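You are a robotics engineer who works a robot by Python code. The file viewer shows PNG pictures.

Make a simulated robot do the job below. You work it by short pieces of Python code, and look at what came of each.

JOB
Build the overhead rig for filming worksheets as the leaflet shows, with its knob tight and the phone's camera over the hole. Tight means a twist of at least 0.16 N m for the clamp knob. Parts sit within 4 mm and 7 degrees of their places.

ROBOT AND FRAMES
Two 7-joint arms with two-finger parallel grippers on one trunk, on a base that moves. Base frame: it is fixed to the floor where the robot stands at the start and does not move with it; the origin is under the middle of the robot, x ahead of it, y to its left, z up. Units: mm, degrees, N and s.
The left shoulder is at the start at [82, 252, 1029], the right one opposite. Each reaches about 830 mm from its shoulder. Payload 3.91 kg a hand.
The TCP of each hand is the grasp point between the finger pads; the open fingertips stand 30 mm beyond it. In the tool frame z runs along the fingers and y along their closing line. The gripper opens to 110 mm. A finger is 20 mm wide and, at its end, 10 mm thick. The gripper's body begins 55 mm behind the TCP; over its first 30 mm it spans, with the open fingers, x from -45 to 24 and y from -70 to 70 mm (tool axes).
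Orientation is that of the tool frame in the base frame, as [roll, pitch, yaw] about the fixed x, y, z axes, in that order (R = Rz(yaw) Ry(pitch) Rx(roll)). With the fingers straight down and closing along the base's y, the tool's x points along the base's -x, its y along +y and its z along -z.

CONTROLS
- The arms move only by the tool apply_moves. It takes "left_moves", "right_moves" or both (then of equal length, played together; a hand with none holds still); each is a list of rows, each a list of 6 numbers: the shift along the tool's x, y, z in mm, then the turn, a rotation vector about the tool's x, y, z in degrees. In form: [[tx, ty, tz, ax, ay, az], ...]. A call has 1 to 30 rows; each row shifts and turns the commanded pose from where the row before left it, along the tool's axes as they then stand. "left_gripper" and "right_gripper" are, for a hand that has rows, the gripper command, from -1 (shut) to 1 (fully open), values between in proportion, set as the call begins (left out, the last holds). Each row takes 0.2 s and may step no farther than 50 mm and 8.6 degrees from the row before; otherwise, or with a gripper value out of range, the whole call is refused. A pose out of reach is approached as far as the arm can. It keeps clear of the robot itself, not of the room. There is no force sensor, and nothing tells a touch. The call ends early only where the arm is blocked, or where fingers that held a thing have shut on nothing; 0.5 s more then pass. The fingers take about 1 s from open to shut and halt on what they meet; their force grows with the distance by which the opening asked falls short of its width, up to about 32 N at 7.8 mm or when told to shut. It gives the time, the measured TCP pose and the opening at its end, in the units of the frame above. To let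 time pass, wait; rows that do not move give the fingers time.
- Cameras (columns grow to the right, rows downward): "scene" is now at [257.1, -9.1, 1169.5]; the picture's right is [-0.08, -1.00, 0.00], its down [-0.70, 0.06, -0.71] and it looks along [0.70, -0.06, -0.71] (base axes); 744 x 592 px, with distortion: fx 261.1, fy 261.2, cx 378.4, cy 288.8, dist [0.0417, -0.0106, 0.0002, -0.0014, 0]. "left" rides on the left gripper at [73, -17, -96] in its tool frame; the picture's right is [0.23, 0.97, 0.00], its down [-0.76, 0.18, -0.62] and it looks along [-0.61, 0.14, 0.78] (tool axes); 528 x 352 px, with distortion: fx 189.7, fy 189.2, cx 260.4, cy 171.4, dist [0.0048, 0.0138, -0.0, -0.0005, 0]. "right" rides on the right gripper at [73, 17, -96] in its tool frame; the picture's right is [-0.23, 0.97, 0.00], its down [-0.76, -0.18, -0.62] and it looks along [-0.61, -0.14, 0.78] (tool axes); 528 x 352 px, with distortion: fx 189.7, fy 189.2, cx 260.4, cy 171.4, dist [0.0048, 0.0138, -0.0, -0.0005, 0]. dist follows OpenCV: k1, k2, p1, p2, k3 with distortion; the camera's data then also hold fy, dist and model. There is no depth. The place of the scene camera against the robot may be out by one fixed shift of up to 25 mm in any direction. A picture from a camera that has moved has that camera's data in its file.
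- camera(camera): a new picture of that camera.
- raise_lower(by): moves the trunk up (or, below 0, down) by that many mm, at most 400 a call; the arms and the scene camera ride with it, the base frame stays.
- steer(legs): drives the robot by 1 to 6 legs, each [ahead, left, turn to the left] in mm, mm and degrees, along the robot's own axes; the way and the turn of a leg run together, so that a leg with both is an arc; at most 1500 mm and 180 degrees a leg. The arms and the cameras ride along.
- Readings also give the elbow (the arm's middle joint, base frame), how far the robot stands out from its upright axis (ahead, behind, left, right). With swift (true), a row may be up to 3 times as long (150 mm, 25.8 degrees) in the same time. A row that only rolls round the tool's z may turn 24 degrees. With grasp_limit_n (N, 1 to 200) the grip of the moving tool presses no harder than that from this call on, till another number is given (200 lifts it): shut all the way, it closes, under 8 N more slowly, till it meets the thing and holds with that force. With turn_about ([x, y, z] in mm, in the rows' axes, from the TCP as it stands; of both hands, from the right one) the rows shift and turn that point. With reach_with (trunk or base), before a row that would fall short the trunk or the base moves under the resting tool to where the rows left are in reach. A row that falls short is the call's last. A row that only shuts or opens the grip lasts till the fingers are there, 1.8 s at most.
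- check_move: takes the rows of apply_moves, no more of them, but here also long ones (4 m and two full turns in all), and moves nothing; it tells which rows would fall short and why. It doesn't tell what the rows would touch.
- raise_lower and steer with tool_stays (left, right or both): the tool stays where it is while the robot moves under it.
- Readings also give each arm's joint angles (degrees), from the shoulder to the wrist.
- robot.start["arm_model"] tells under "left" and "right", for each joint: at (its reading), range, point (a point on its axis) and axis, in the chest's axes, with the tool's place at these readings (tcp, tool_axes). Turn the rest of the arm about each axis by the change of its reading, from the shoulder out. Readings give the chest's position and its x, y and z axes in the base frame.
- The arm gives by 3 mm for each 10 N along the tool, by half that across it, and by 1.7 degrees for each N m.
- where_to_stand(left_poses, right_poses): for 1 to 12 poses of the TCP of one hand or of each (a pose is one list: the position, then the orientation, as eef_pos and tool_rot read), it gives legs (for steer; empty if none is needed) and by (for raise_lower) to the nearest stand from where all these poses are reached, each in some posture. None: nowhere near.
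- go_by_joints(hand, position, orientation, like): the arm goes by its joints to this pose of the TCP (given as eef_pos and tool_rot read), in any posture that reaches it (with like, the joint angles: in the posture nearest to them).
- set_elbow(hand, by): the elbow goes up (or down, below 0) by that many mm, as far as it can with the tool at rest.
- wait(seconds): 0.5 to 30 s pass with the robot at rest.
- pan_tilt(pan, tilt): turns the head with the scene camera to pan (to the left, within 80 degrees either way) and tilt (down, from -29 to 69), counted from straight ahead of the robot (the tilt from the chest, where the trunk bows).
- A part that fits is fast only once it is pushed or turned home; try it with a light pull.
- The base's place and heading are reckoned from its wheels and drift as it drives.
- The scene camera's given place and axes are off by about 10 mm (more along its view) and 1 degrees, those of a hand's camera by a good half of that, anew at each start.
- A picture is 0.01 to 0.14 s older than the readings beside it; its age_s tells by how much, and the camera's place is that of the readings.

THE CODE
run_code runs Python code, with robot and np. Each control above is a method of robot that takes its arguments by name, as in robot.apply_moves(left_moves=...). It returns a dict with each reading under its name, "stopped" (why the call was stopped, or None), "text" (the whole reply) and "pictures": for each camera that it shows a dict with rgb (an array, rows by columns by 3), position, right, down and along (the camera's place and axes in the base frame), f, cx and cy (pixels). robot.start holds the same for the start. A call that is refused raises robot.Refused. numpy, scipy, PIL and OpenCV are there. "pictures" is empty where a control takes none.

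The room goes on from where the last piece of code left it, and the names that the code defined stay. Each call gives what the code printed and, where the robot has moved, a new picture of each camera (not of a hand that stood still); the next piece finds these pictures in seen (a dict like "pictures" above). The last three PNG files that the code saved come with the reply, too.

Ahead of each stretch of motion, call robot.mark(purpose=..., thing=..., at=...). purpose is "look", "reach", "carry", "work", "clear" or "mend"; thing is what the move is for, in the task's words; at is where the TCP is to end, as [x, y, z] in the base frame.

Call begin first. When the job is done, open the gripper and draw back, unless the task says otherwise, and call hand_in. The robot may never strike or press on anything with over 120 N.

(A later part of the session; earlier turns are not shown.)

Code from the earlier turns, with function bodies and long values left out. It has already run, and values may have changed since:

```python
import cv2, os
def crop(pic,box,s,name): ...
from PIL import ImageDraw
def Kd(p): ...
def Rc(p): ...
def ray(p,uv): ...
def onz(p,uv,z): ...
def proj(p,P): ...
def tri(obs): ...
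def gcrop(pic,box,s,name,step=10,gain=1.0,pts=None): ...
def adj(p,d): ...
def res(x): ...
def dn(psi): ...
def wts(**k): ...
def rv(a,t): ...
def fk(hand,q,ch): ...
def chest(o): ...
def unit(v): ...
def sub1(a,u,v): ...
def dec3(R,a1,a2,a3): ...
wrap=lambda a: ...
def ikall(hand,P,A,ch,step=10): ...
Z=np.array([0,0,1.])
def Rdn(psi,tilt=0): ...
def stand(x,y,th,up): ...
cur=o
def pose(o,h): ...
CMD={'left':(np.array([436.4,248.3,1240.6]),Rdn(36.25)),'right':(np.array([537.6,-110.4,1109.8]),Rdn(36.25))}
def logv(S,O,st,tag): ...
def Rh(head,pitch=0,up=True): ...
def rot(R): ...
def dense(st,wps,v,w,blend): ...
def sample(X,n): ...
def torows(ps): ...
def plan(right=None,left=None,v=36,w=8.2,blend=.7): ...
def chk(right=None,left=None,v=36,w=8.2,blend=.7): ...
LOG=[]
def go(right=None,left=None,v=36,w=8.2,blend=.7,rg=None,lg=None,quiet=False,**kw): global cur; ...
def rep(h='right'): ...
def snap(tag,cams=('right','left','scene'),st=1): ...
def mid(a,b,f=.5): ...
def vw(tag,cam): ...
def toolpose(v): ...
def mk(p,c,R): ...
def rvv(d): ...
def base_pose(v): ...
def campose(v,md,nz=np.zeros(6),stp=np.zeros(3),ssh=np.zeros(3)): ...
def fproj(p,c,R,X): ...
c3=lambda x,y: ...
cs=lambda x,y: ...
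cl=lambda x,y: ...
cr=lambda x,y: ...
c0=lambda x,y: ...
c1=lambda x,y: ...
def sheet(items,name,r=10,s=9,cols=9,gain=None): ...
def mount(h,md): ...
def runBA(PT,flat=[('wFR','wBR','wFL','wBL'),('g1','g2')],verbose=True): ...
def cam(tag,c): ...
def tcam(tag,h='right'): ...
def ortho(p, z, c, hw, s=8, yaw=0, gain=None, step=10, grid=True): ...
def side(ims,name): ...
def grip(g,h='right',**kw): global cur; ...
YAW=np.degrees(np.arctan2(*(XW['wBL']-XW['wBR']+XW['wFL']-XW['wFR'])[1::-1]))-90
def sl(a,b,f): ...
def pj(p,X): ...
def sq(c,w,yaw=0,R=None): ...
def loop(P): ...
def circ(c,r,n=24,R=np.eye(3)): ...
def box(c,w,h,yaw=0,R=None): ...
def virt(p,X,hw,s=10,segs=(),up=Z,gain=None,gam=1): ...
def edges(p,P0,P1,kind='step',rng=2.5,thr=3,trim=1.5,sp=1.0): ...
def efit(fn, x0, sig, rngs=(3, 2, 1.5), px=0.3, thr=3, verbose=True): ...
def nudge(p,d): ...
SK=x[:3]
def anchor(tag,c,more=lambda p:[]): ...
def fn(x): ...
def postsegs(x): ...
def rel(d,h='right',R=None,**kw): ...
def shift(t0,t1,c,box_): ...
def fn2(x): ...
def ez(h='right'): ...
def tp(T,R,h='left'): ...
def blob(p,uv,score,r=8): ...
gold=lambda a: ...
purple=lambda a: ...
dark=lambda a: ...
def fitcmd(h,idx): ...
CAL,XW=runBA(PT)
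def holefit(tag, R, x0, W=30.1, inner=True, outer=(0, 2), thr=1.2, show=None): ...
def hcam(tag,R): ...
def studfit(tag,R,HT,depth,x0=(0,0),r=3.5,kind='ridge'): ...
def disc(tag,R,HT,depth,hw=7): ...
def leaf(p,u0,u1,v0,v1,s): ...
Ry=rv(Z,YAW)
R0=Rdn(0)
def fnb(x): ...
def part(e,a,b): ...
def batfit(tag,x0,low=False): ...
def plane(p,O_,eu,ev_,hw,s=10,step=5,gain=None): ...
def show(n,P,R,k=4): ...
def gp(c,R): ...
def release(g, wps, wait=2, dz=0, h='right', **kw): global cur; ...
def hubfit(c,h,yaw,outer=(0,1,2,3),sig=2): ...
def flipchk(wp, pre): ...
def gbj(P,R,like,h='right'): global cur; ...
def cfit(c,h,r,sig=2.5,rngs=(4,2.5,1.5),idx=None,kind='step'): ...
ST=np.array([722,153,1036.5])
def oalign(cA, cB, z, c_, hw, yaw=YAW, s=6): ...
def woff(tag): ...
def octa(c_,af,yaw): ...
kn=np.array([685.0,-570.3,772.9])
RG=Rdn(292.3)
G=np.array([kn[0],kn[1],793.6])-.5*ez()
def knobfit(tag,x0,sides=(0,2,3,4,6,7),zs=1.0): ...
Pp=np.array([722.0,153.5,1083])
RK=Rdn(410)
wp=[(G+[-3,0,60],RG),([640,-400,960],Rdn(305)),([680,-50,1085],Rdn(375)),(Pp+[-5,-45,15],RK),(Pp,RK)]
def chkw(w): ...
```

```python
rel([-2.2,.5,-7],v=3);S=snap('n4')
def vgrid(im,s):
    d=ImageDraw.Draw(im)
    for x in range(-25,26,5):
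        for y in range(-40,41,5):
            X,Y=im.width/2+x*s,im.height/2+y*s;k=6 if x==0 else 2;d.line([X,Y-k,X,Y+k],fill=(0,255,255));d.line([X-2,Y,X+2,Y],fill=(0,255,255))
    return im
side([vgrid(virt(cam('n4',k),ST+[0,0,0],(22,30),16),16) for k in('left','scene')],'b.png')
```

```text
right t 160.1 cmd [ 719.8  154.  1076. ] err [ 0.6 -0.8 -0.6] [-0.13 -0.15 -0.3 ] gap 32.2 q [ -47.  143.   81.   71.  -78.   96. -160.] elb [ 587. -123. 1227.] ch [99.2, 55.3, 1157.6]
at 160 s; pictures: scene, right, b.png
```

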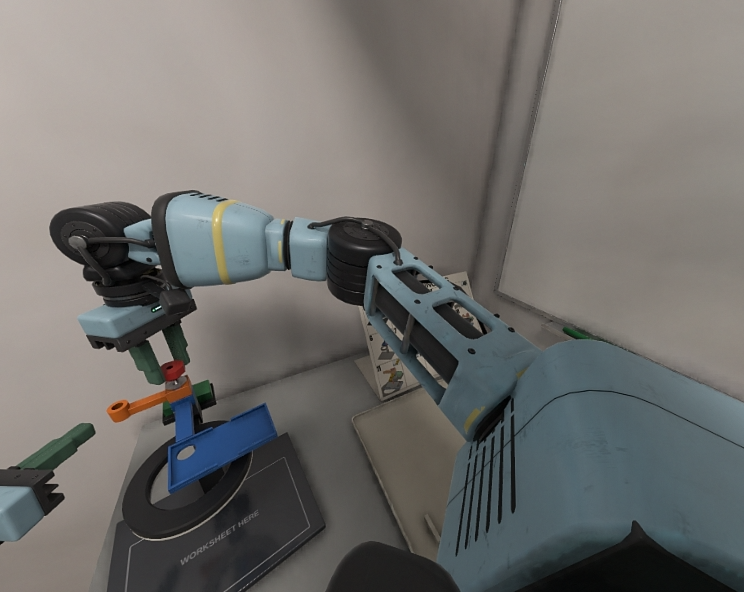

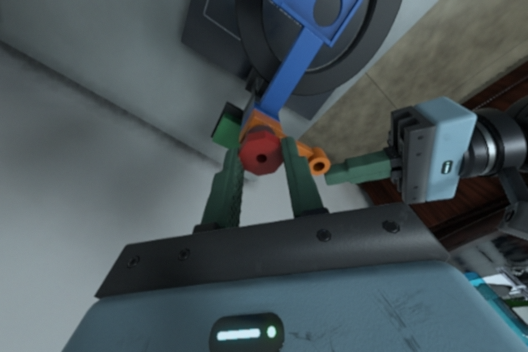

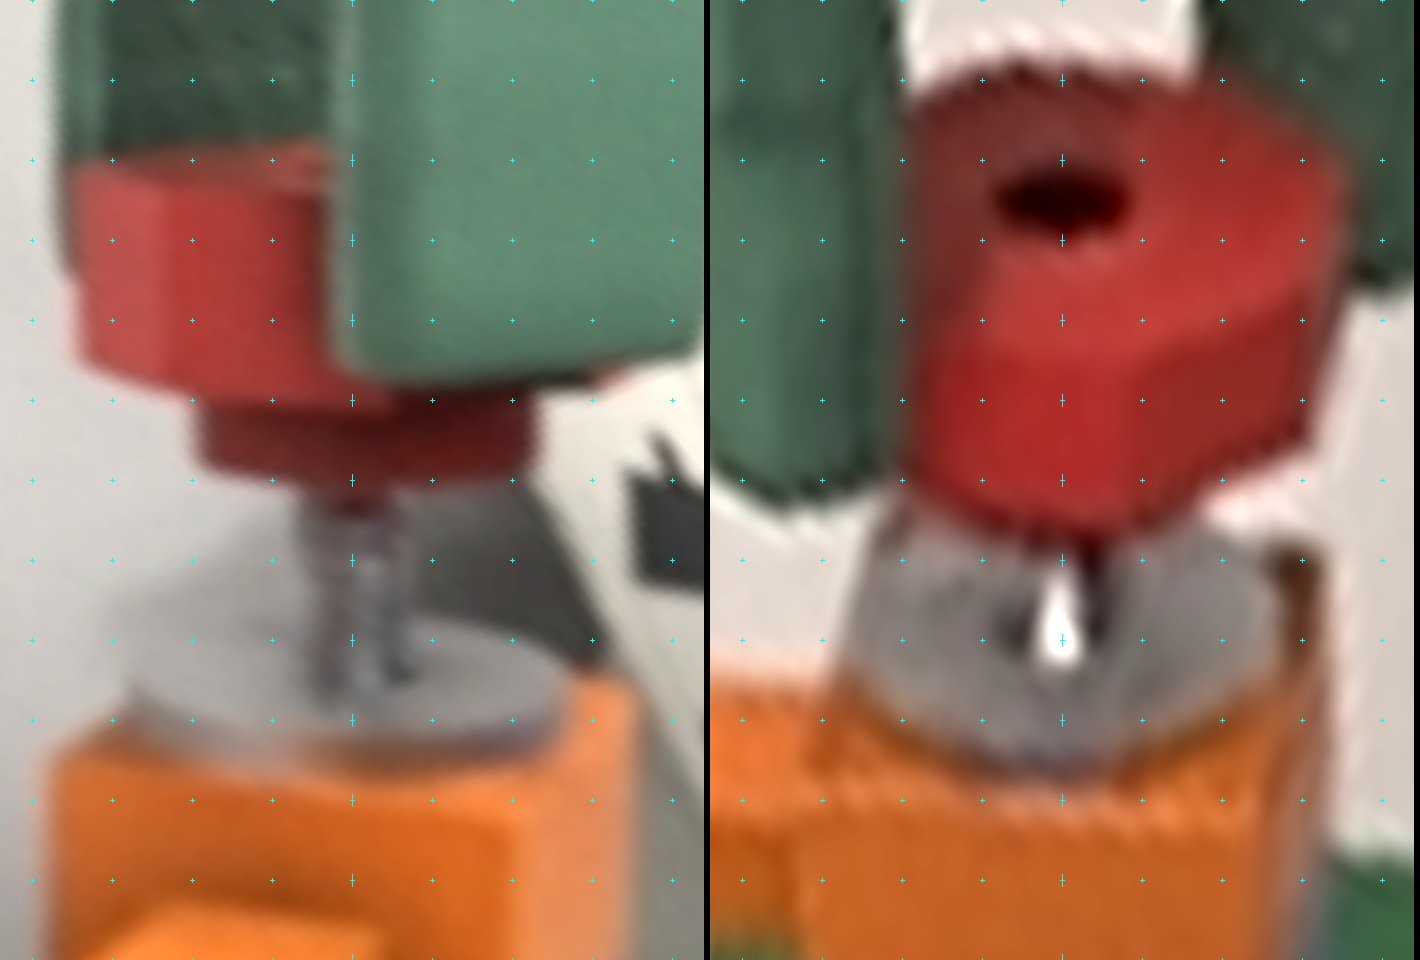

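```python
P,A=CMD['right'];dd=np.array([.6,.2,0])
robot.mark(purpose='work',thing='clamp knob',at=[720.5,154,1063])
ok=go(right=[(P+dd+[0,0,-.5],A),(P+dd+[0,0,-5.5],A)],v=2,blend=0);print(ez());S=snap('n5')
def kv(tags,name='b.png'): side([vgrid(virt(cam(t,'left'),ST+[0,0,-4],(22,26),11),11) for t in tags],name)
kv(['n4','n5'])
```

```text
right t 161.1 cmd [ 720.4  154.2 1070.5] err [ 2.9 -0.4 -0.5] [-0.05 -0.22 -0.3 ] gap 32.2 q [ -48.  142.   81.   71.  -78.   96. -160.] elb [ 585. -122. 1227.] ch [99.5, 55.4, 1157.6]
[ 2.56 -0.29 -0.35]
at 161 s; pictures: scene, right, b.png
```

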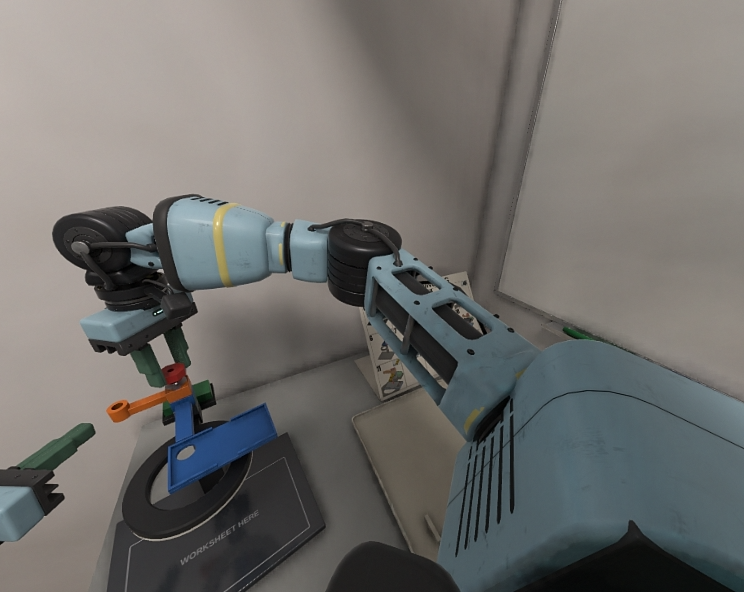

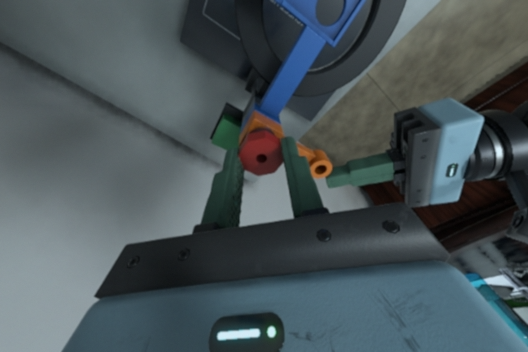

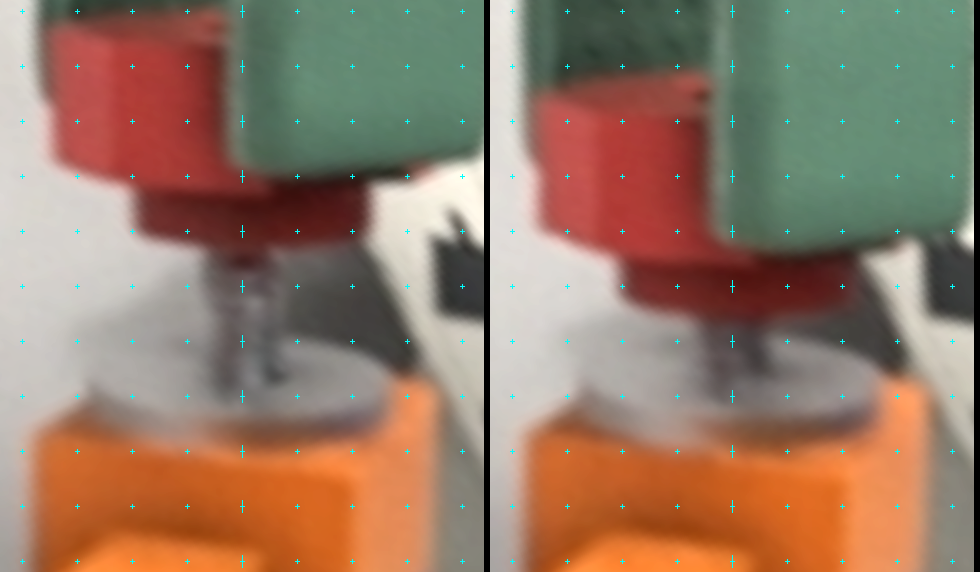

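```python
ok=rel([0,0,-3.5],v=1.8);print(ez());S=snap('n6')
kv(['n5','n6'])
```

```text
right t 161.7 cmd [ 720.4  154.2 1067. ] err [ 1.5 -0.5 -0.6] [-0.12 -0.29 -0.3 ] gap 32.2 q [ -48.  142.   81.   72.  -78.   95. -160.] elb [ 586. -122. 1221.] ch [99.7, 55.2, 1157.6]
[ 1.76 -0.26 -0.3 ]
at 162 s; pictures: scene, right, b.png
```

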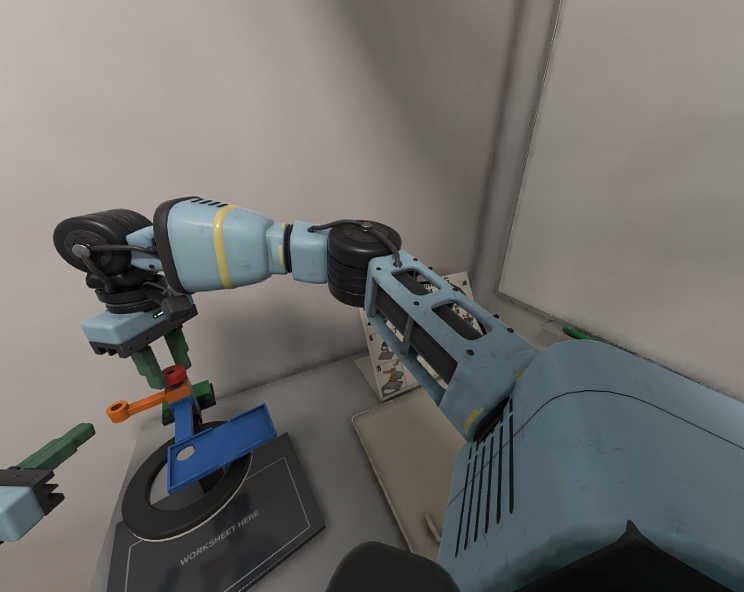

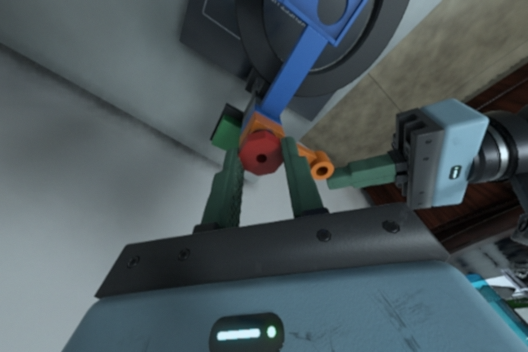

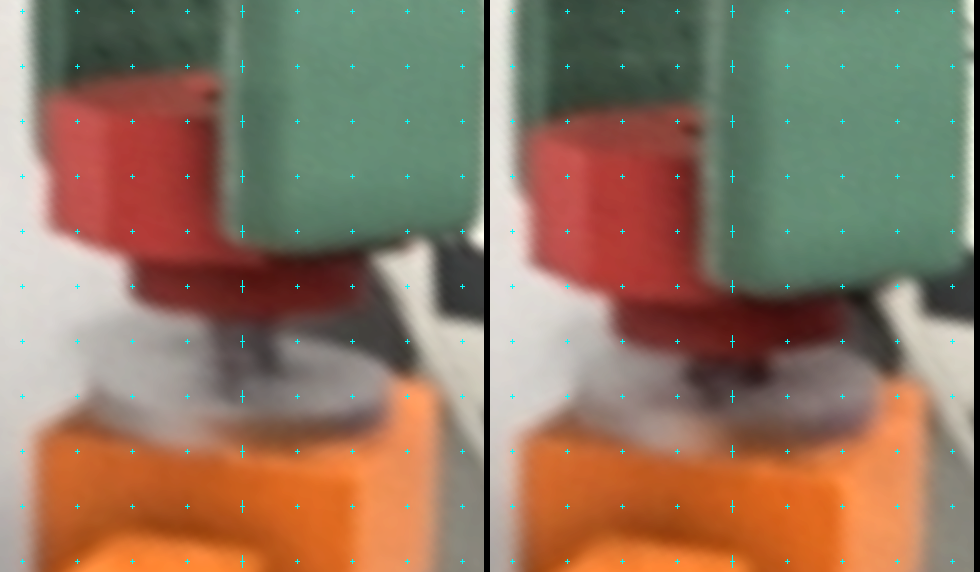

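```python
ok=rel([-.3,0,-3],v=1.5);print(ez());S=snap('n7')
kv(['n6','n7']);print(shift('n5','n6','left',(378,70,394,86)),shift('n6','n7','left',(375,73,391,89)))
```

```text
right t 162.4 cmd [ 720.1  154.2 1064. ] err [ 1.8 -0.4  2.4] [-0.4  -0.32 -0.3 ] gap 32.2 q [ -48.  143.   80.   71.  -78.   95. -160.] elb [ 586. -122. 1221.] ch [99.1, 55.1, 1157.7]
[ 2.12 -0.07  2.76]
(array([-3.18,  4.12]), 0.992) (array([-0.73,  0.11]), 0.999)
at 162 s; pictures: scene, b.png
```

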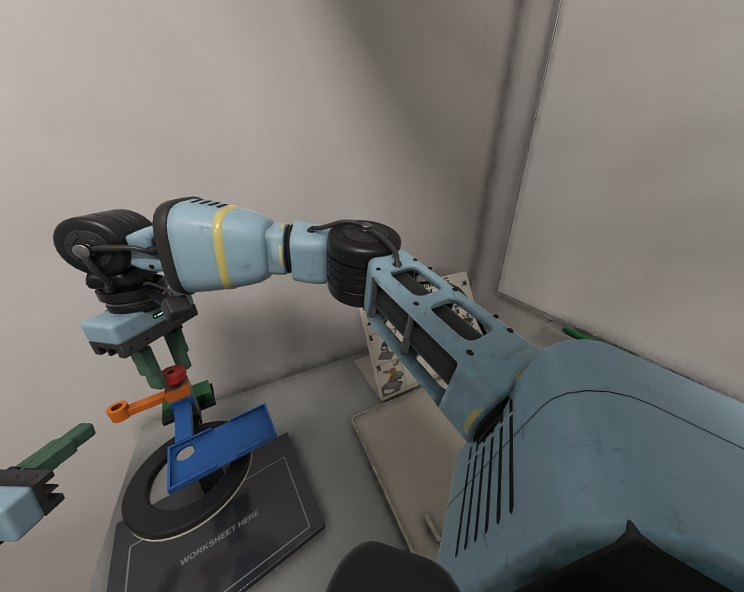

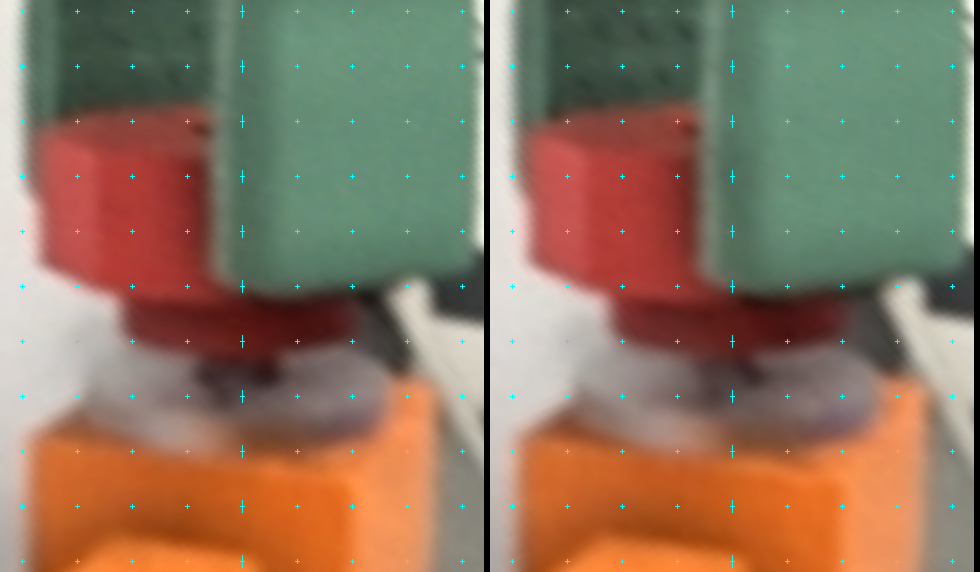

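```python
def roll(a,step=22,g=None,**kw):
    global cur
    n=int(np.ceil(abs(a)/step));k={} if g is None else {'right_gripper':g/55-1}
    cur=robot.apply_moves(right_moves=[[0,0,0,0,0,a/n]]*n,**k,**kw);P,A=CMD['right'];CMD['right']=(P,A@rv(Z,a));LOG.append((dict(CMD),{k:x for k,x in cur.items() if k!='pictures'}))
    if cur['stopped']:print('STOPPED',cur['stopped'])
    rep();return not cur['stopped']
roll(135,step=20,g=0,grasp_limit_n=10);print(ez());S=snap('n8')
kv(['n7','n8']);print('plate',shift('n7','n8','scene',(275,440,330,540)),'tray',shift('n7','n8','scene',(200,405,280,470)))
```

```text
right t 164.2 cmd [ 720.1  154.2 1064. ] err [0.8 0.1 1.7] [ 0.02 -0.2   0.1 ] gap 32.8 q [-43. 143.  72.  72. -73.  91. -26.] elb [ 584. -125. 1240.] ch [97.6, 54.0, 1156.8]
[ 0.84 -0.5   2.25]
plate (array([ 0.17, -0.31]), 0.994) tray (array([-0.32, -0.34]), 0.99)
at 164 s; pictures: scene, right, b.png
```

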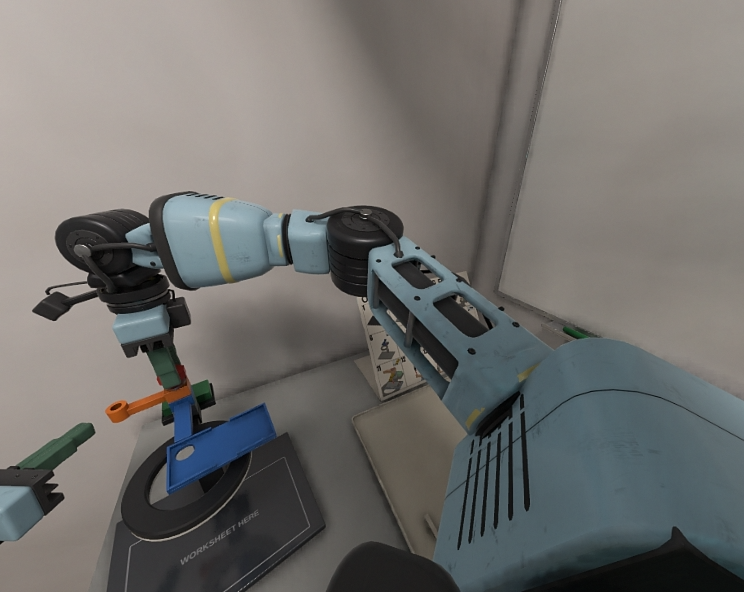

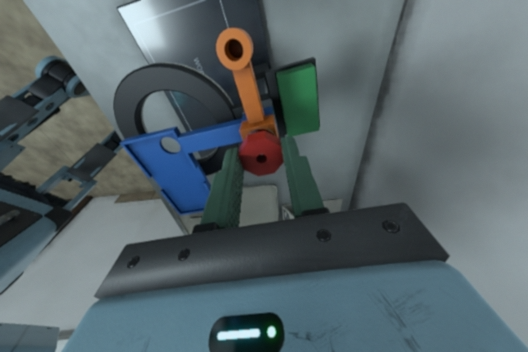

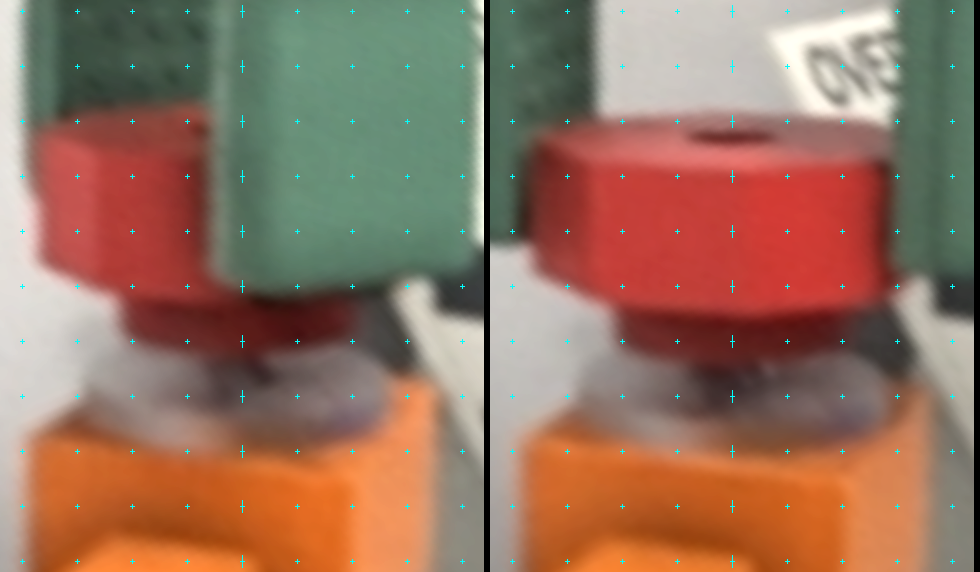

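```python
roll(180,step=22.5);print(ez());S=snap('n9')
kv(['n7','n8','n9']);print('plate',shift('n8','n9','scene',(275,440,330,540)),'tray',shift('n8','n9','scene',(200,405,280,470)),'knob',shift('n8','n9','right',(250,148,274,170)))
```

```text
right t 166.3 cmd [ 720.1  154.2 1064. ] err [0.6 0.8 0.9] [ 0.13 -0.29 -0.2 ] gap 32.8 q [-34. 147.  55.  72. -61.  82. 150.] elb [ 568. -112. 1277.] ch [98.5, 54.6, 1156.7]
[0.64 0.54 0.81]
plate (array([-0.04,  0.23]), 0.995) tray (array([0.23, 0.3 ]), 0.99) knob (array([  6.98, -28.68]), 0.772)
at 166 s; pictures: scene, right, b.png
```

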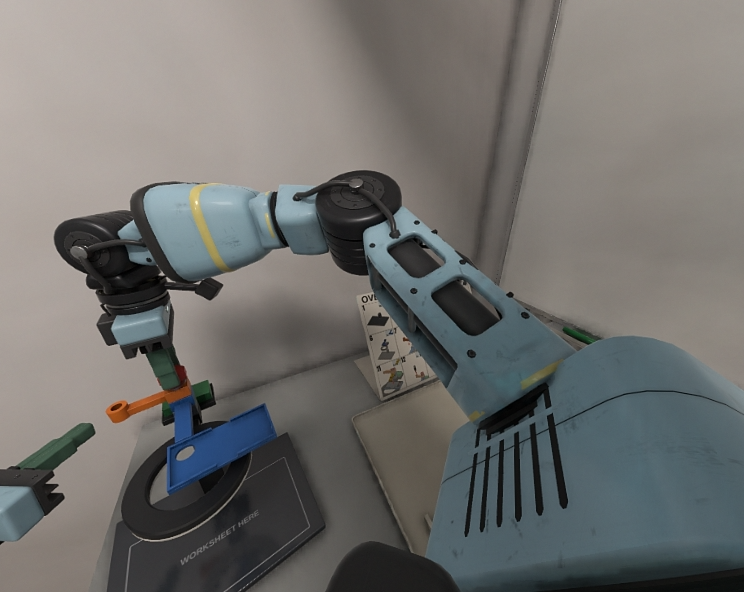

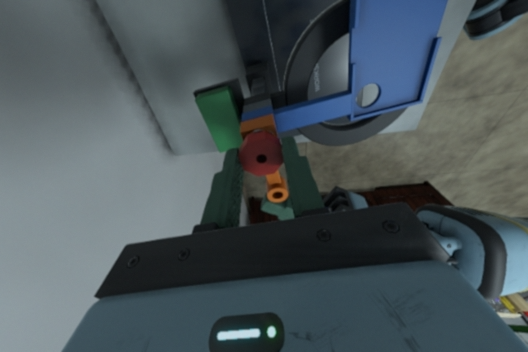

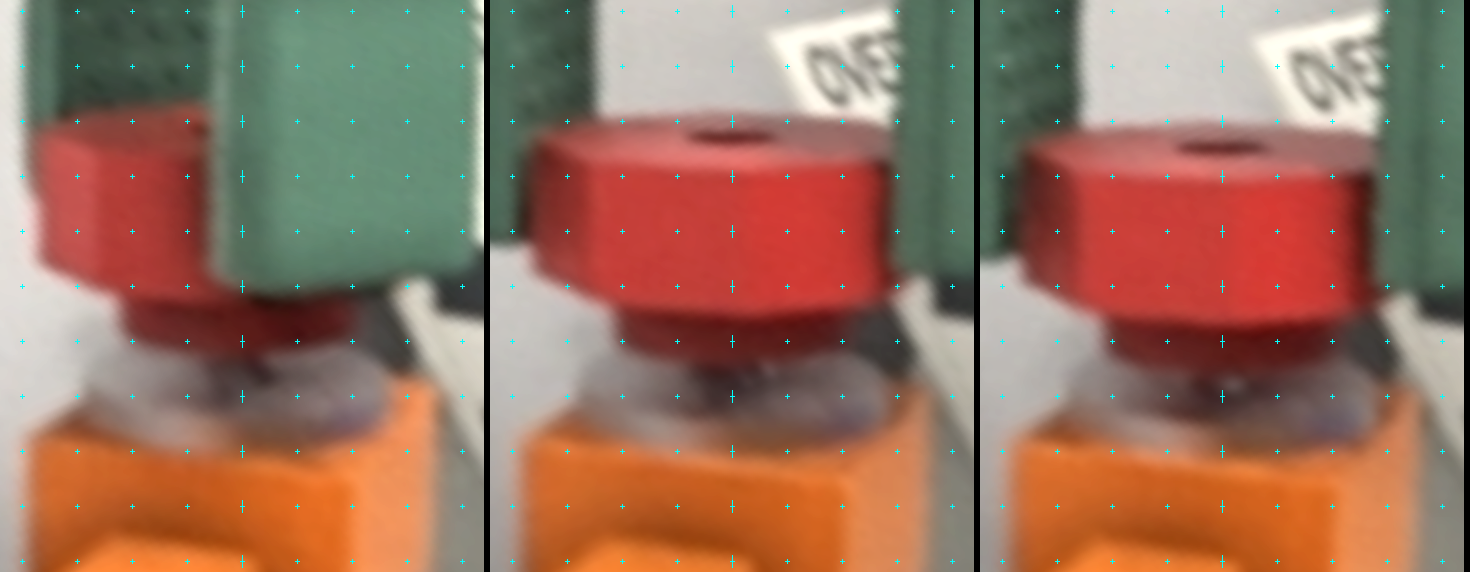

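```python
def regrip(dz):
    global cur
    n=14;rows=[[0,0,dz/2,0,0,0]]*2+[[0,0,0,0,0,-315/n]]*n
    cur=robot.apply_moves(right_moves=rows,right_gripper=47/55-1);P,A=CMD['right'];CMD['right']=(P+A[:,2]*dz,A@rv(Z,-315));rep();return not cur['stopped']
ok=regrip(1.0);snap('n10')
assert ok
grip(0);snap('n11')
roll(135,step=22.5);S=snap('n12')
kv(['n10','n9','n12']);print('plate',shift('n9','n12','scene',(275,440,330,540)),'tray',shift('n9','n12','scene',(200,405,280,470)))
def kyaw(tags,name='a.png'): side([ortho(hcam(t,R0),-19.5,[0,0],(24,24),9,0,step=10) for t in tags],name)
kyaw(['n9','n11','n12'])
```

```text
right t 170.1 cmd [ 720.1  154.2 1063. ] err [ 0.4 -0.2 -0.6] [0.21 0.09 0.1 ] gap 46.8 q [ -48.  142.   80.   72.  -78.   94. -160.] elb [ 586. -126. 1223.] ch [98.3, 54.4, 1157.2]
right t 171.5 cmd [ 720.1  154.2 1063. ] err [ 0.5 -0.2 -0.6] [ 0.14  0.01 -0.1 ] gap 33.0 q [ -48.  142.   80.   72.  -78.   94. -160.] elb [ 586. -126. 1223.] ch [98.4, 54.3, 1157.2]
right t 173.2 cmd [ 720.1  154.2 1063. ] err [ 0.4 -0.1 -1. ] [ 0.12 -0.29 -0.7 ] gap 33.0 q [-44. 143.  73.  72. -74.  91. -25.] elb [ 584. -121. 1238.] ch [97.4, 54.1, 1156.7]
plate (array([-0.15,  0.28]), 0.995) tray (array([0.17, 0.31]), 0.992)
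at 173 s; pictures: scene, right, b.png, a.png
```

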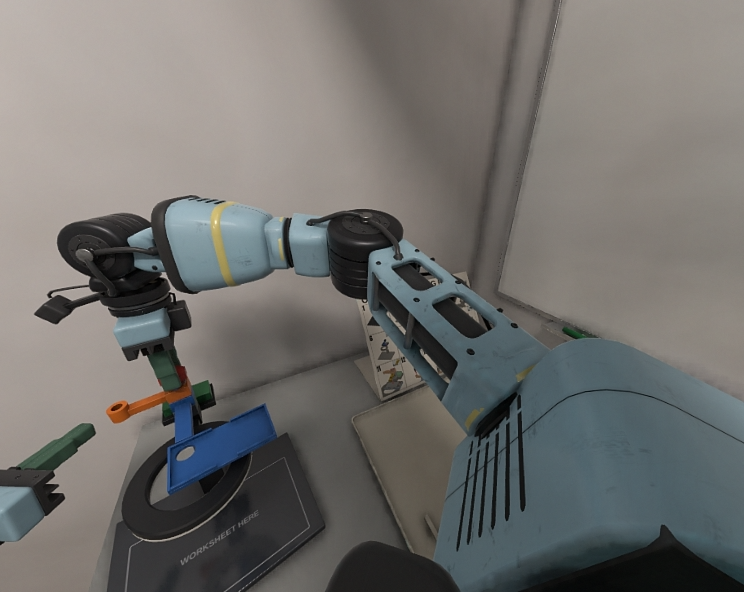

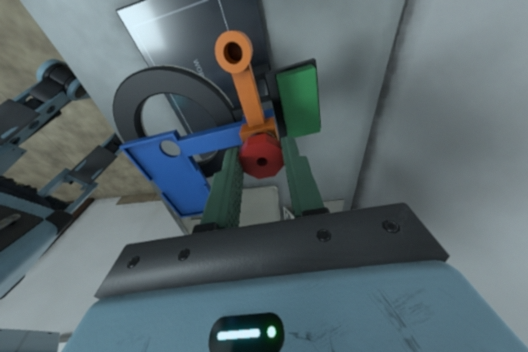

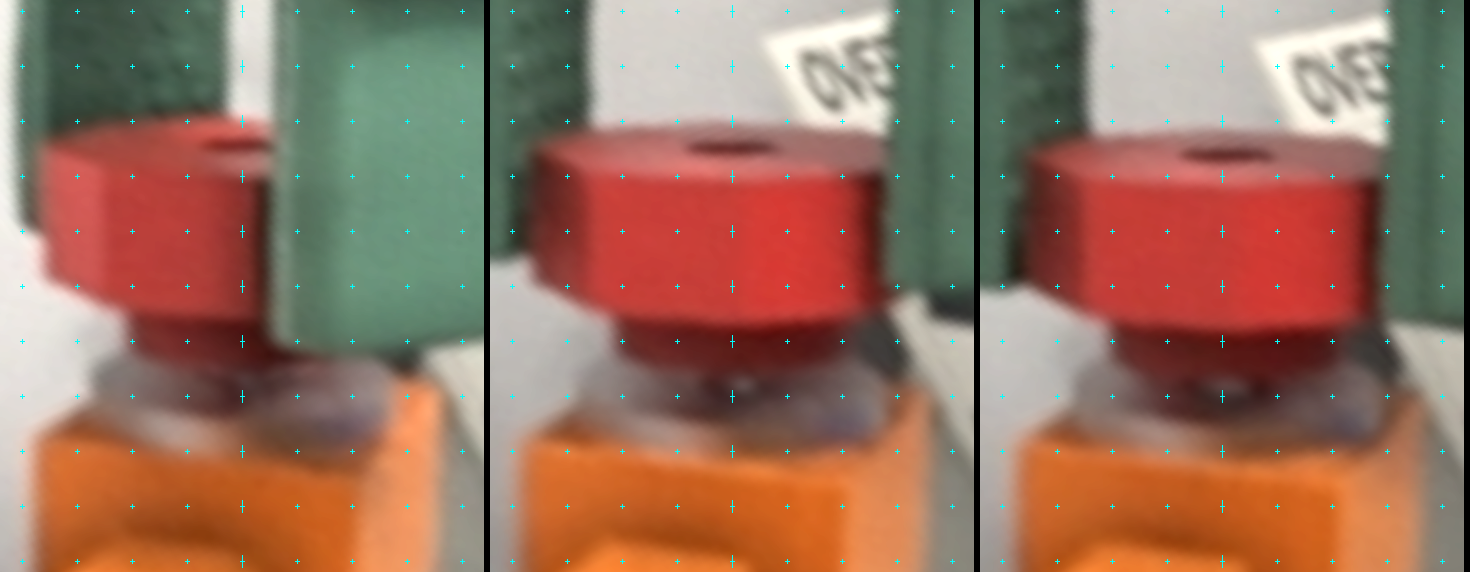

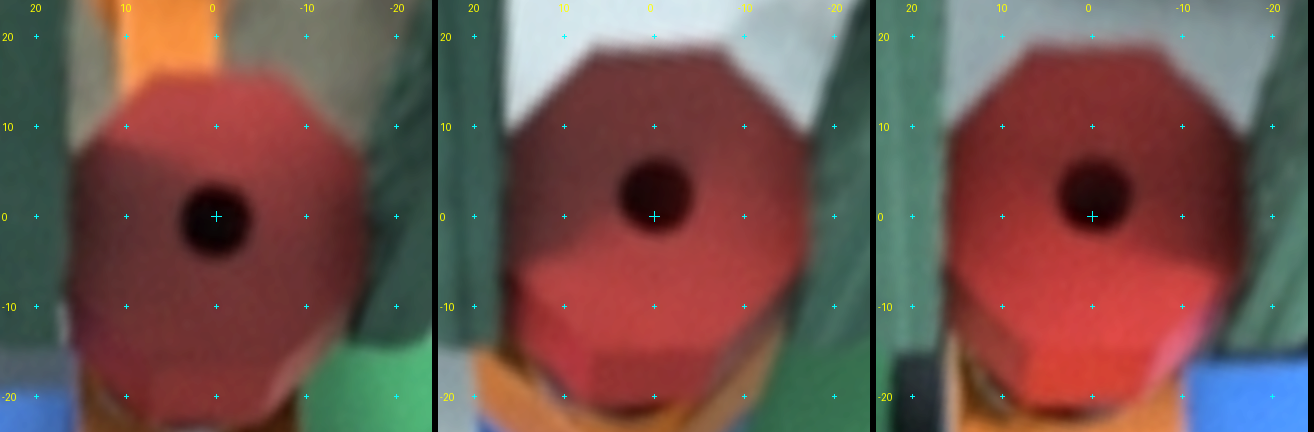

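```python
def roll(a,step=22.5,g=None,dz=0,**kw):
    global cur
    n=int(np.ceil(abs(a)/step));k={} if g is None else {'right_gripper':g/55-1}
    cur=robot.apply_moves(right_moves=([[0,0,dz,0,0,0]] if dz else [])+[[0,0,0,0,0,a/n]]*n,**k,**kw);P,A=CMD['right'];CMD['right']=(P+A[:,2]*dz,A@rv(Z,a));LOG.append((dict(CMD),{k:x for k,x in cur.items() if k!='pictures'}))
    if cur['stopped']:print('STOPPED',cur['stopped'])
    rep();return not cur['stopped']
roll(180,dz=1.8);S=snap('n13')
kv(['n8','n12','n13']);print('plate',shift('n9','n13','scene',(275,440,330,540)),'tray',shift('n9','n13','scene',(200,405,280,470)))
kyaw(['n9','n12','n13'])
```

```text
right t 175.6 cmd [ 720.1  154.2 1061.2] err [0.6 0.  1. ] [ 0.13 -0.39 -0.5 ] gap 33.0 q [-35. 146.  57.  72. -63.  83. 151.] elb [ 570. -116. 1274.] ch [97.2, 54.1, 1156.2]
plate (array([-0.12,  0.17]), 0.996) tray (array([-0.28,  0.24]), 0.993)
at 176 s; pictures: scene, right, b.png, a.png
```

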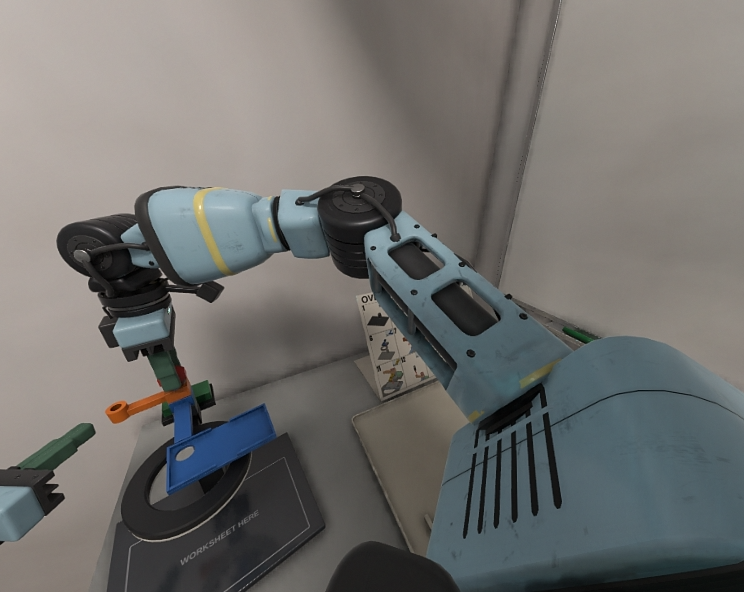

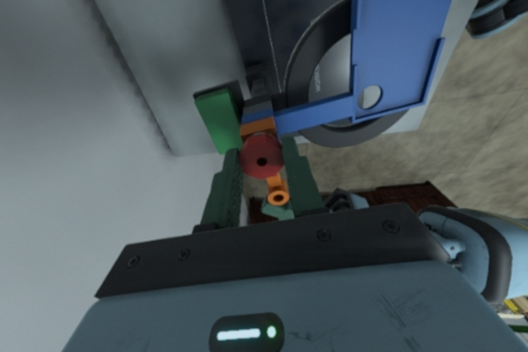

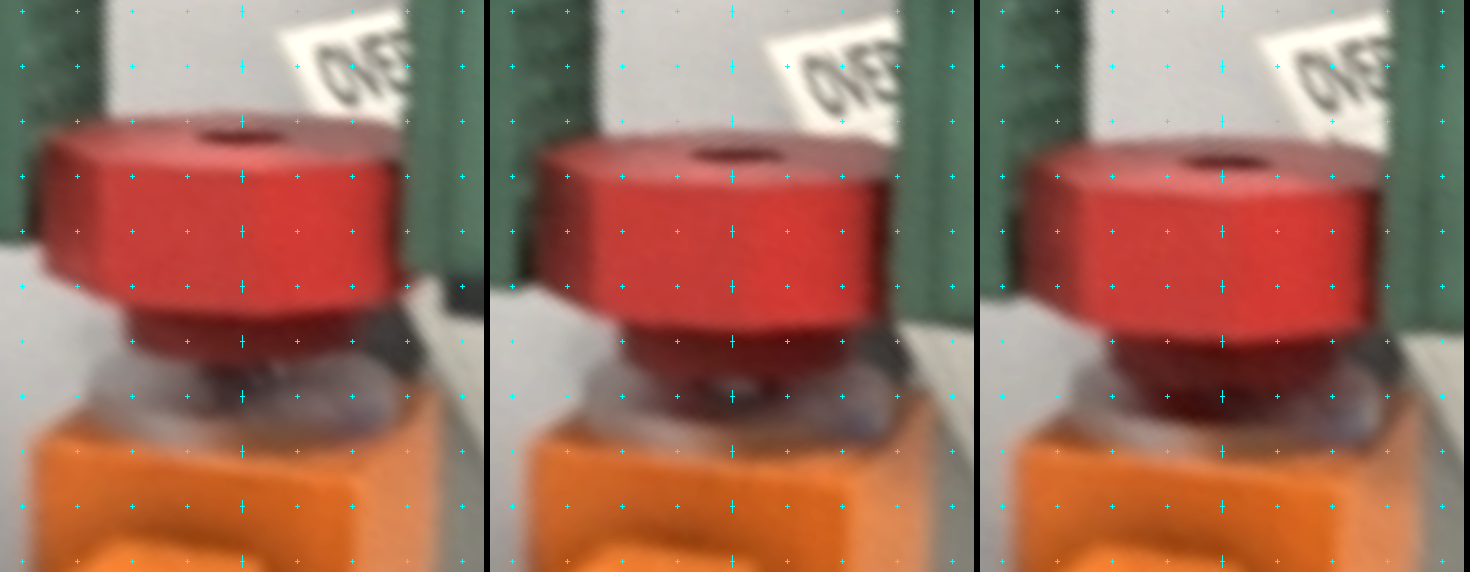

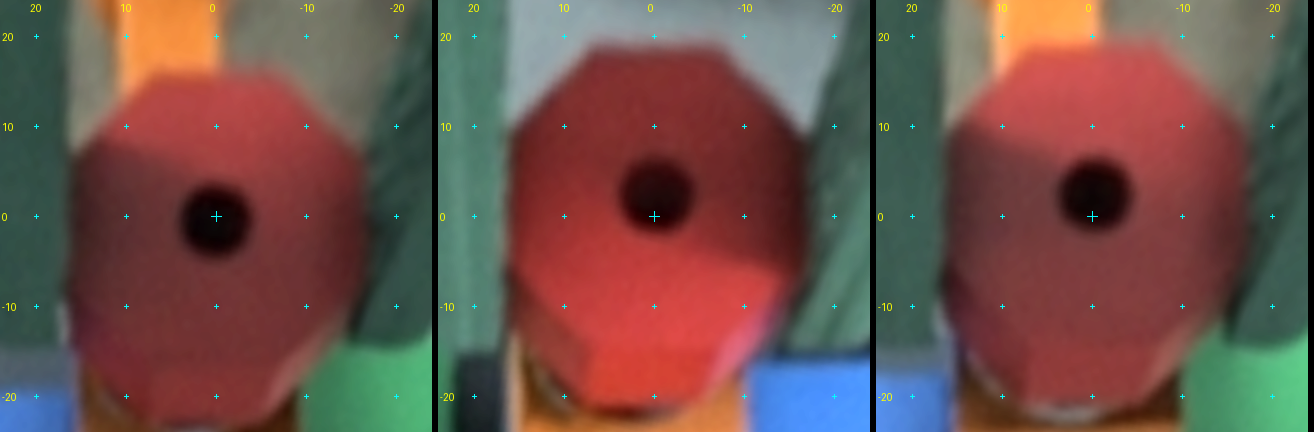

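```python
ok=regrip(-.5);snap('n14');assert ok
grip(0);snap('n15')
def rigyaw(t0,t1):
    out=[]
    for z,c_,hw in((763.9,[615,50],(85,55)),(986,SK+Ry@[-118,-55,0],(38,58)),(760,[690,-215],(45,90))):
        f=lambda t:np.array(ortho(mk(vw(t,'scene')['p'],cam(t0,'scene')['position'],cam(t0,'scene')['R']),z,c_,hw,2,YAW,gain=1,grid=False)).astype(np.float32)[...,0]
        try:
            cc,W=cv2.findTransformECC(f(t0),f(t1),np.eye(2,3,dtype=np.float32),cv2.MOTION_EUCLIDEAN,(3,200,1e-7),None,3);m=np.array([hw[1]*2,hw[0]*2]);d=(W[:,:2]@m+W[:,2]-m)/2
            out.append([-np.degrees(np.arcsin(W[1,0])),-d[1],-d[0]])
        except Exception: out.append([99,99,99])
    out=np.array(out);print('  plate',out[0],'phone tray',out[1],'ref',out[2]);return out
tot=0;i=0
for a in(90,45,45,45,45,45):
    ok=roll(a,step=15 if a<50 else 22.5,dz=1.0 if i==0 else 0);tot+=a;i+=1;t='n15_%d'%i;S=snap(t);o=rigyaw('n15',t)
    if not ok or cur['right_finger_gap']>33.4 or abs(o[0,0])>.6 or abs(o[1,0])>1.0: break
print(tot);kv(['n13',t]);kyaw(['n15',t])
```

```text
right t 179.4 cmd [ 720.1  154.2 1061.7] err [ 2.1 -0.6  1.2] [0.13 0.15 0.1 ] gap 46.7 q [ -48.  142.   80.   72.  -78.   94. -160.] elb [ 584. -123. 1222.] ch [99.4, 55.2, 1156.7]
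right t 180.8 cmd [ 720.1  154.2 1061.7] err [ 0.4 -2.4 -0.5] [0.14 0.01 0.  ] gap 33.2 q [ -48.  142.   80.   72.  -78.   94. -160.] elb [ 584. -123. 1222.] ch [99.7, 55.1, 1156.7]
right t 182.4 cmd [ 720.1  154.2 1060.7] err [1.4 1.3 0. ] [-0.04 -0.36 -0.3 ] gap 33.2 q [-46. 142.  77.  72. -76.  92. -70.] elb [ 584. -123. 1228.] ch [97.9, 56.2, 1155.5]
  plate [-0.05 -0.22  0.28] phone tray [-0.19 -1.14  0.5 ] ref [-0.18 -0.47  0.18]
right t 183.4 cmd [ 720.1  154.2 1060.7] err [ 1.7  1.4 -0.2] [-0.08 -0.21 -0.3 ] gap 33.2 q [-44. 143.  72.  72. -73.  90. -26.] elb [ 583. -121. 1239.] ch [98.6, 54.7, 1156.7]
  plate [-0.02 -0.06  0.06] phone tray [-0.2  -0.57  0.15] ref [-0.02 -0.11 -0.07]
right t 184.5 cmd [ 720.1  154.2 1060.7] err [ 2.2 -0.1 -1.1] [-0.13 -0.15 -0.3 ] gap 33.2 q [-42. 144.  69.  72. -71.  89.  19.] elb [ 580. -119. 1246.] ch [99.5, 54.7, 1157.5]
  plate [-0.06 -0.25  0.21] phone tray [-0.25 -1.23  0.12] ref [-0.15 -0.41  0.07]
right t 185.7 cmd [ 720.1  154.2 1060.7] err [ 2.3 -0.3 -1.3] [-0.07 -0.31 -0.2 ] gap 33.2 q [-40. 144.  65.  72. -69.  87.  63.] elb [ 576. -122. 1255.] ch [98.8, 54.6, 1158.9]
  plate [-0.03 -0.11 -0.02] phone tray [-0.15 -0.52  0.03] ref [ 0.02 -0.14 -0.06]
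right t 186.6 cmd [ 720.1  154.2 1060.7] err [ 2.5 -0.2 -1.4] [-0.   0.  -0.3] gap 33.2 q [-37. 145.  60.  72. -65.  85. 107.] elb [ 574. -115. 1268.] ch [98.6, 54.4, 1159.0]
  plate [-0.   -0.05  0.15] phone tray [-0.07 -0.26  0.34] ref [ 0.06 -0.19  0.06]
right t 187.7 cmd [ 720.1  154.2 1060.7] err [ 1.9 -0.3 -1.6] [ 0.12 -0.19 -0.5 ] gap 33.2 q [-35. 146.  56.  72. -62.  83. 151.] elb [ 571. -112. 1276.] ch [98.7, 55.6, 1155.7]
  plate [ 0.01  0.08 -0.06] phone tray [-0.01  0.25  0.32] ref [ 0.01  0.21 -0.23]
315
at 188 s; pictures: scene, b.png, a.png
```

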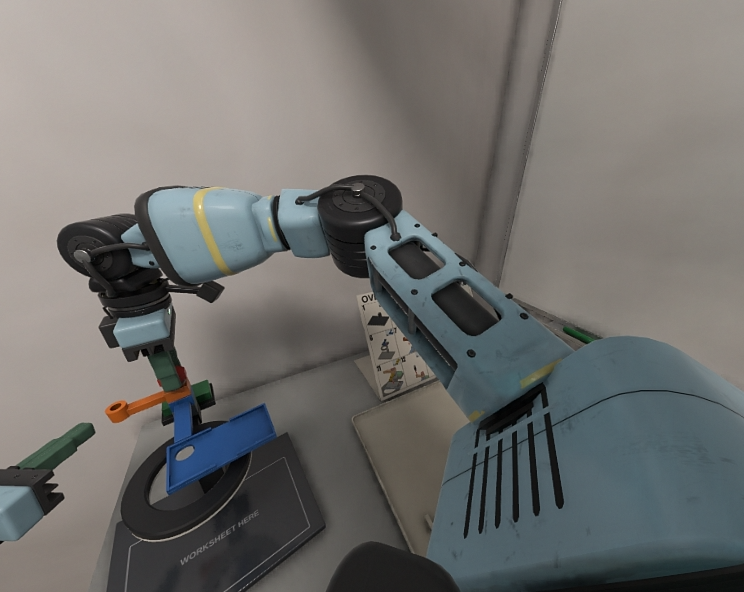

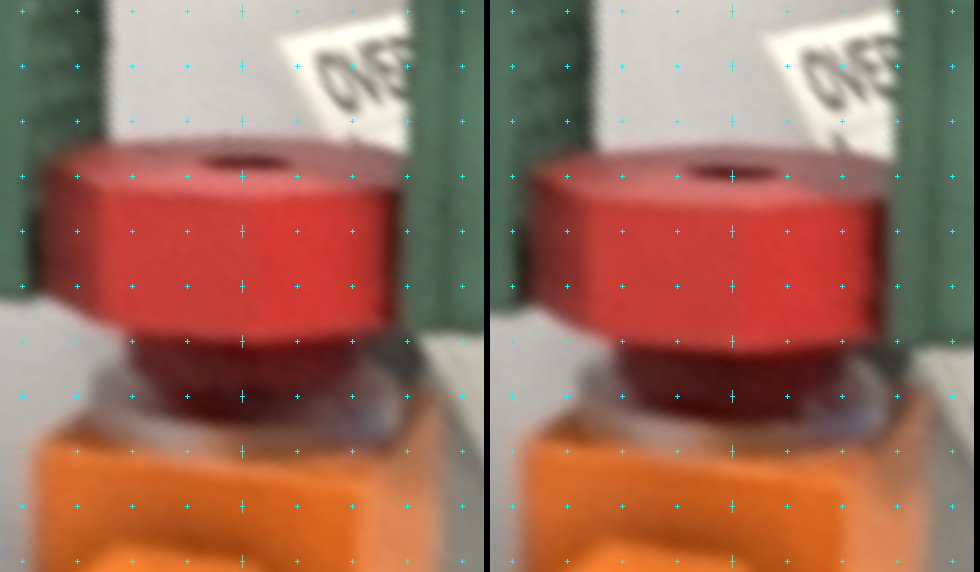

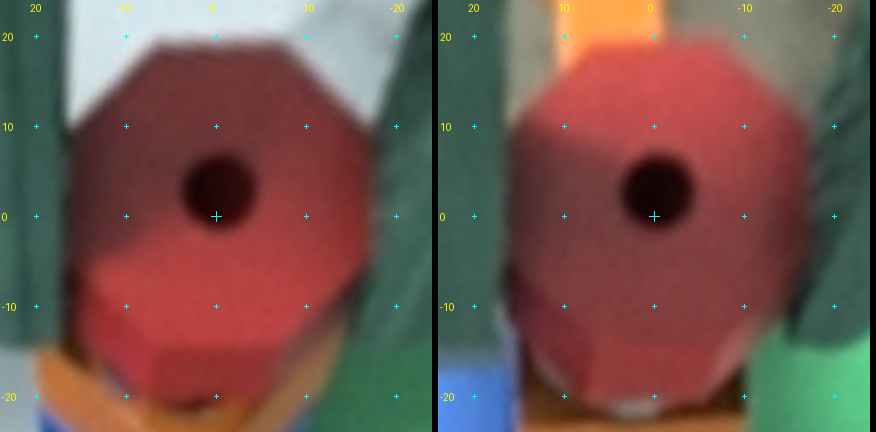

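```python
ok=regrip(-.7);snap('n16');assert ok
grip(0);snap('n17')
tot=0;i=0
for a in(60,45,45,45,40,40,40):
    ok=roll(a,step=15,dz=1.5 if i==0 else 0);tot+=a;i+=1;t='n17_%d'%i;S=snap(t);o=rigyaw('n17',t)
    if not ok or cur['right_finger_gap']>33.6 or abs(o[0,0])>.6 or abs(o[1,0])>1.0: break
print(tot);kv(['n16',t]);kyaw(['n17',t])
```

```text
right t 191.6 cmd [ 720.1  154.2 1061.4] err [ 0.6 -0.2 -0.6] [0.12 0.29 0.2 ] gap 47.0 q [ -48.  142.   81.   72.  -78.   95. -160.] elb [ 588. -126. 1220.] ch [98.5, 55.8, 1155.8]
right t 193.1 cmd [ 720.1  154.2 1061.4] err [ 1.5 -1.2 -1.2] [0.05 0.22 0.2 ] gap 32.9 q [ -48.  142.   81.   72.  -78.   95. -160.] elb [ 590. -123. 1217.] ch [98.5, 55.8, 1155.8]
right t 194.5 cmd [ 720.1  154.2 1059.9] err [0.7 0.4 1.2] [-0.15 -0.28 -0.1 ] gap 32.9 q [ -46.  143.   77.   72.  -76.   93. -100.] elb [ 587. -121. 1229.] ch [98.3, 55.6, 1156.1]
  plate [0.03 0.03 0.24] phone tray [-0.02 -0.28  0.54] ref [-0.01 -0.1   0.03]
right t 195.5 cmd [ 720.1  154.2 1059.9] err [0.7 0.2 1. ] [ 0.34 -0.13 -0.3 ] gap 32.9 q [-45. 142.  75.  72. -75.  91. -55.] elb [ 584. -123. 1233.] ch [98.1, 55.6, 1156.9]
  plate [-0.03 -0.24  0.19] phone tray [-0.18 -1.07  0.32] ref [-0.1  -0.48  0.07]
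right t 196.5 cmd [ 720.1  154.2 1059.9] err [0.9 0.3 0.8] [ 0.06 -0.21 -0.3 ] gap 32.9 q [-43. 143.  71.  72. -73.  90. -11.] elb [ 586. -121. 1243.] ch [99.6, 54.7, 1156.3]
  plate [-0.02 -0.09 -0.15] phone tray [-0.12 -0.35 -0.01] ref [ 0.02 -0.   -0.41]
right t 197.6 cmd [ 720.1  154.2 1059.9] err [ 1.8 -0.3  0.4] [ 0.03 -0.22 -0.3 ] gap 32.9 q [-42. 144.  69.  72. -71.  89.  34.] elb [ 582. -121. 1248.] ch [98.1, 55.8, 1158.5]
  plate [-0.03 -0.28  0.64] phone tray [-0.21 -1.62  0.62] ref [-0.14 -0.52  0.31]
right t 198.5 cmd [ 720.1  154.2 1059.9] err [ 1.8 -0.6  0.1] [ 0.08 -0.21 -0.3 ] gap 32.9 q [-39. 144.  64.  72. -68.  86.  73.] elb [ 577. -120. 1258.] ch [98.9, 55.2, 1156.9]
  plate [-0.02 -0.16  0.27] phone tray [-0.16 -0.98  0.44] ref [-0.   -0.26  0.01]
right t 199.4 cmd [ 720.1  154.2 1059.9] err [ 1.8 -0.4  0. ] [-0.21 -0.21 -0.2 ] gap 32.9 q [-38. 145.  62.  72. -66.  85. 112.] elb [ 574. -117. 1261.] ch [99.0, 55.1, 1156.8]
  plate [-0.02 -0.18  0.28] phone tray [-0.08 -0.63  0.51] ref [-0.15 -0.13  0.11]
right t 200.4 cmd [ 720.1  154.2 1059.9] err [ 1.9 -0.6 -0.1] [ 0.21 -0.08  0.1 ] gap 32.9 q [-36. 146.  57.  72. -63.  83. 151.] elb [ 572. -116. 1272.] ch [98.8, 55.2, 1156.4]
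  plate [ 0.   -0.05  0.16] phone tray [ 0.   -0.16  0.37] ref [ 0.   -0.09  0.02]
315
at 200 s; pictures: scene, b.png, a.png
```

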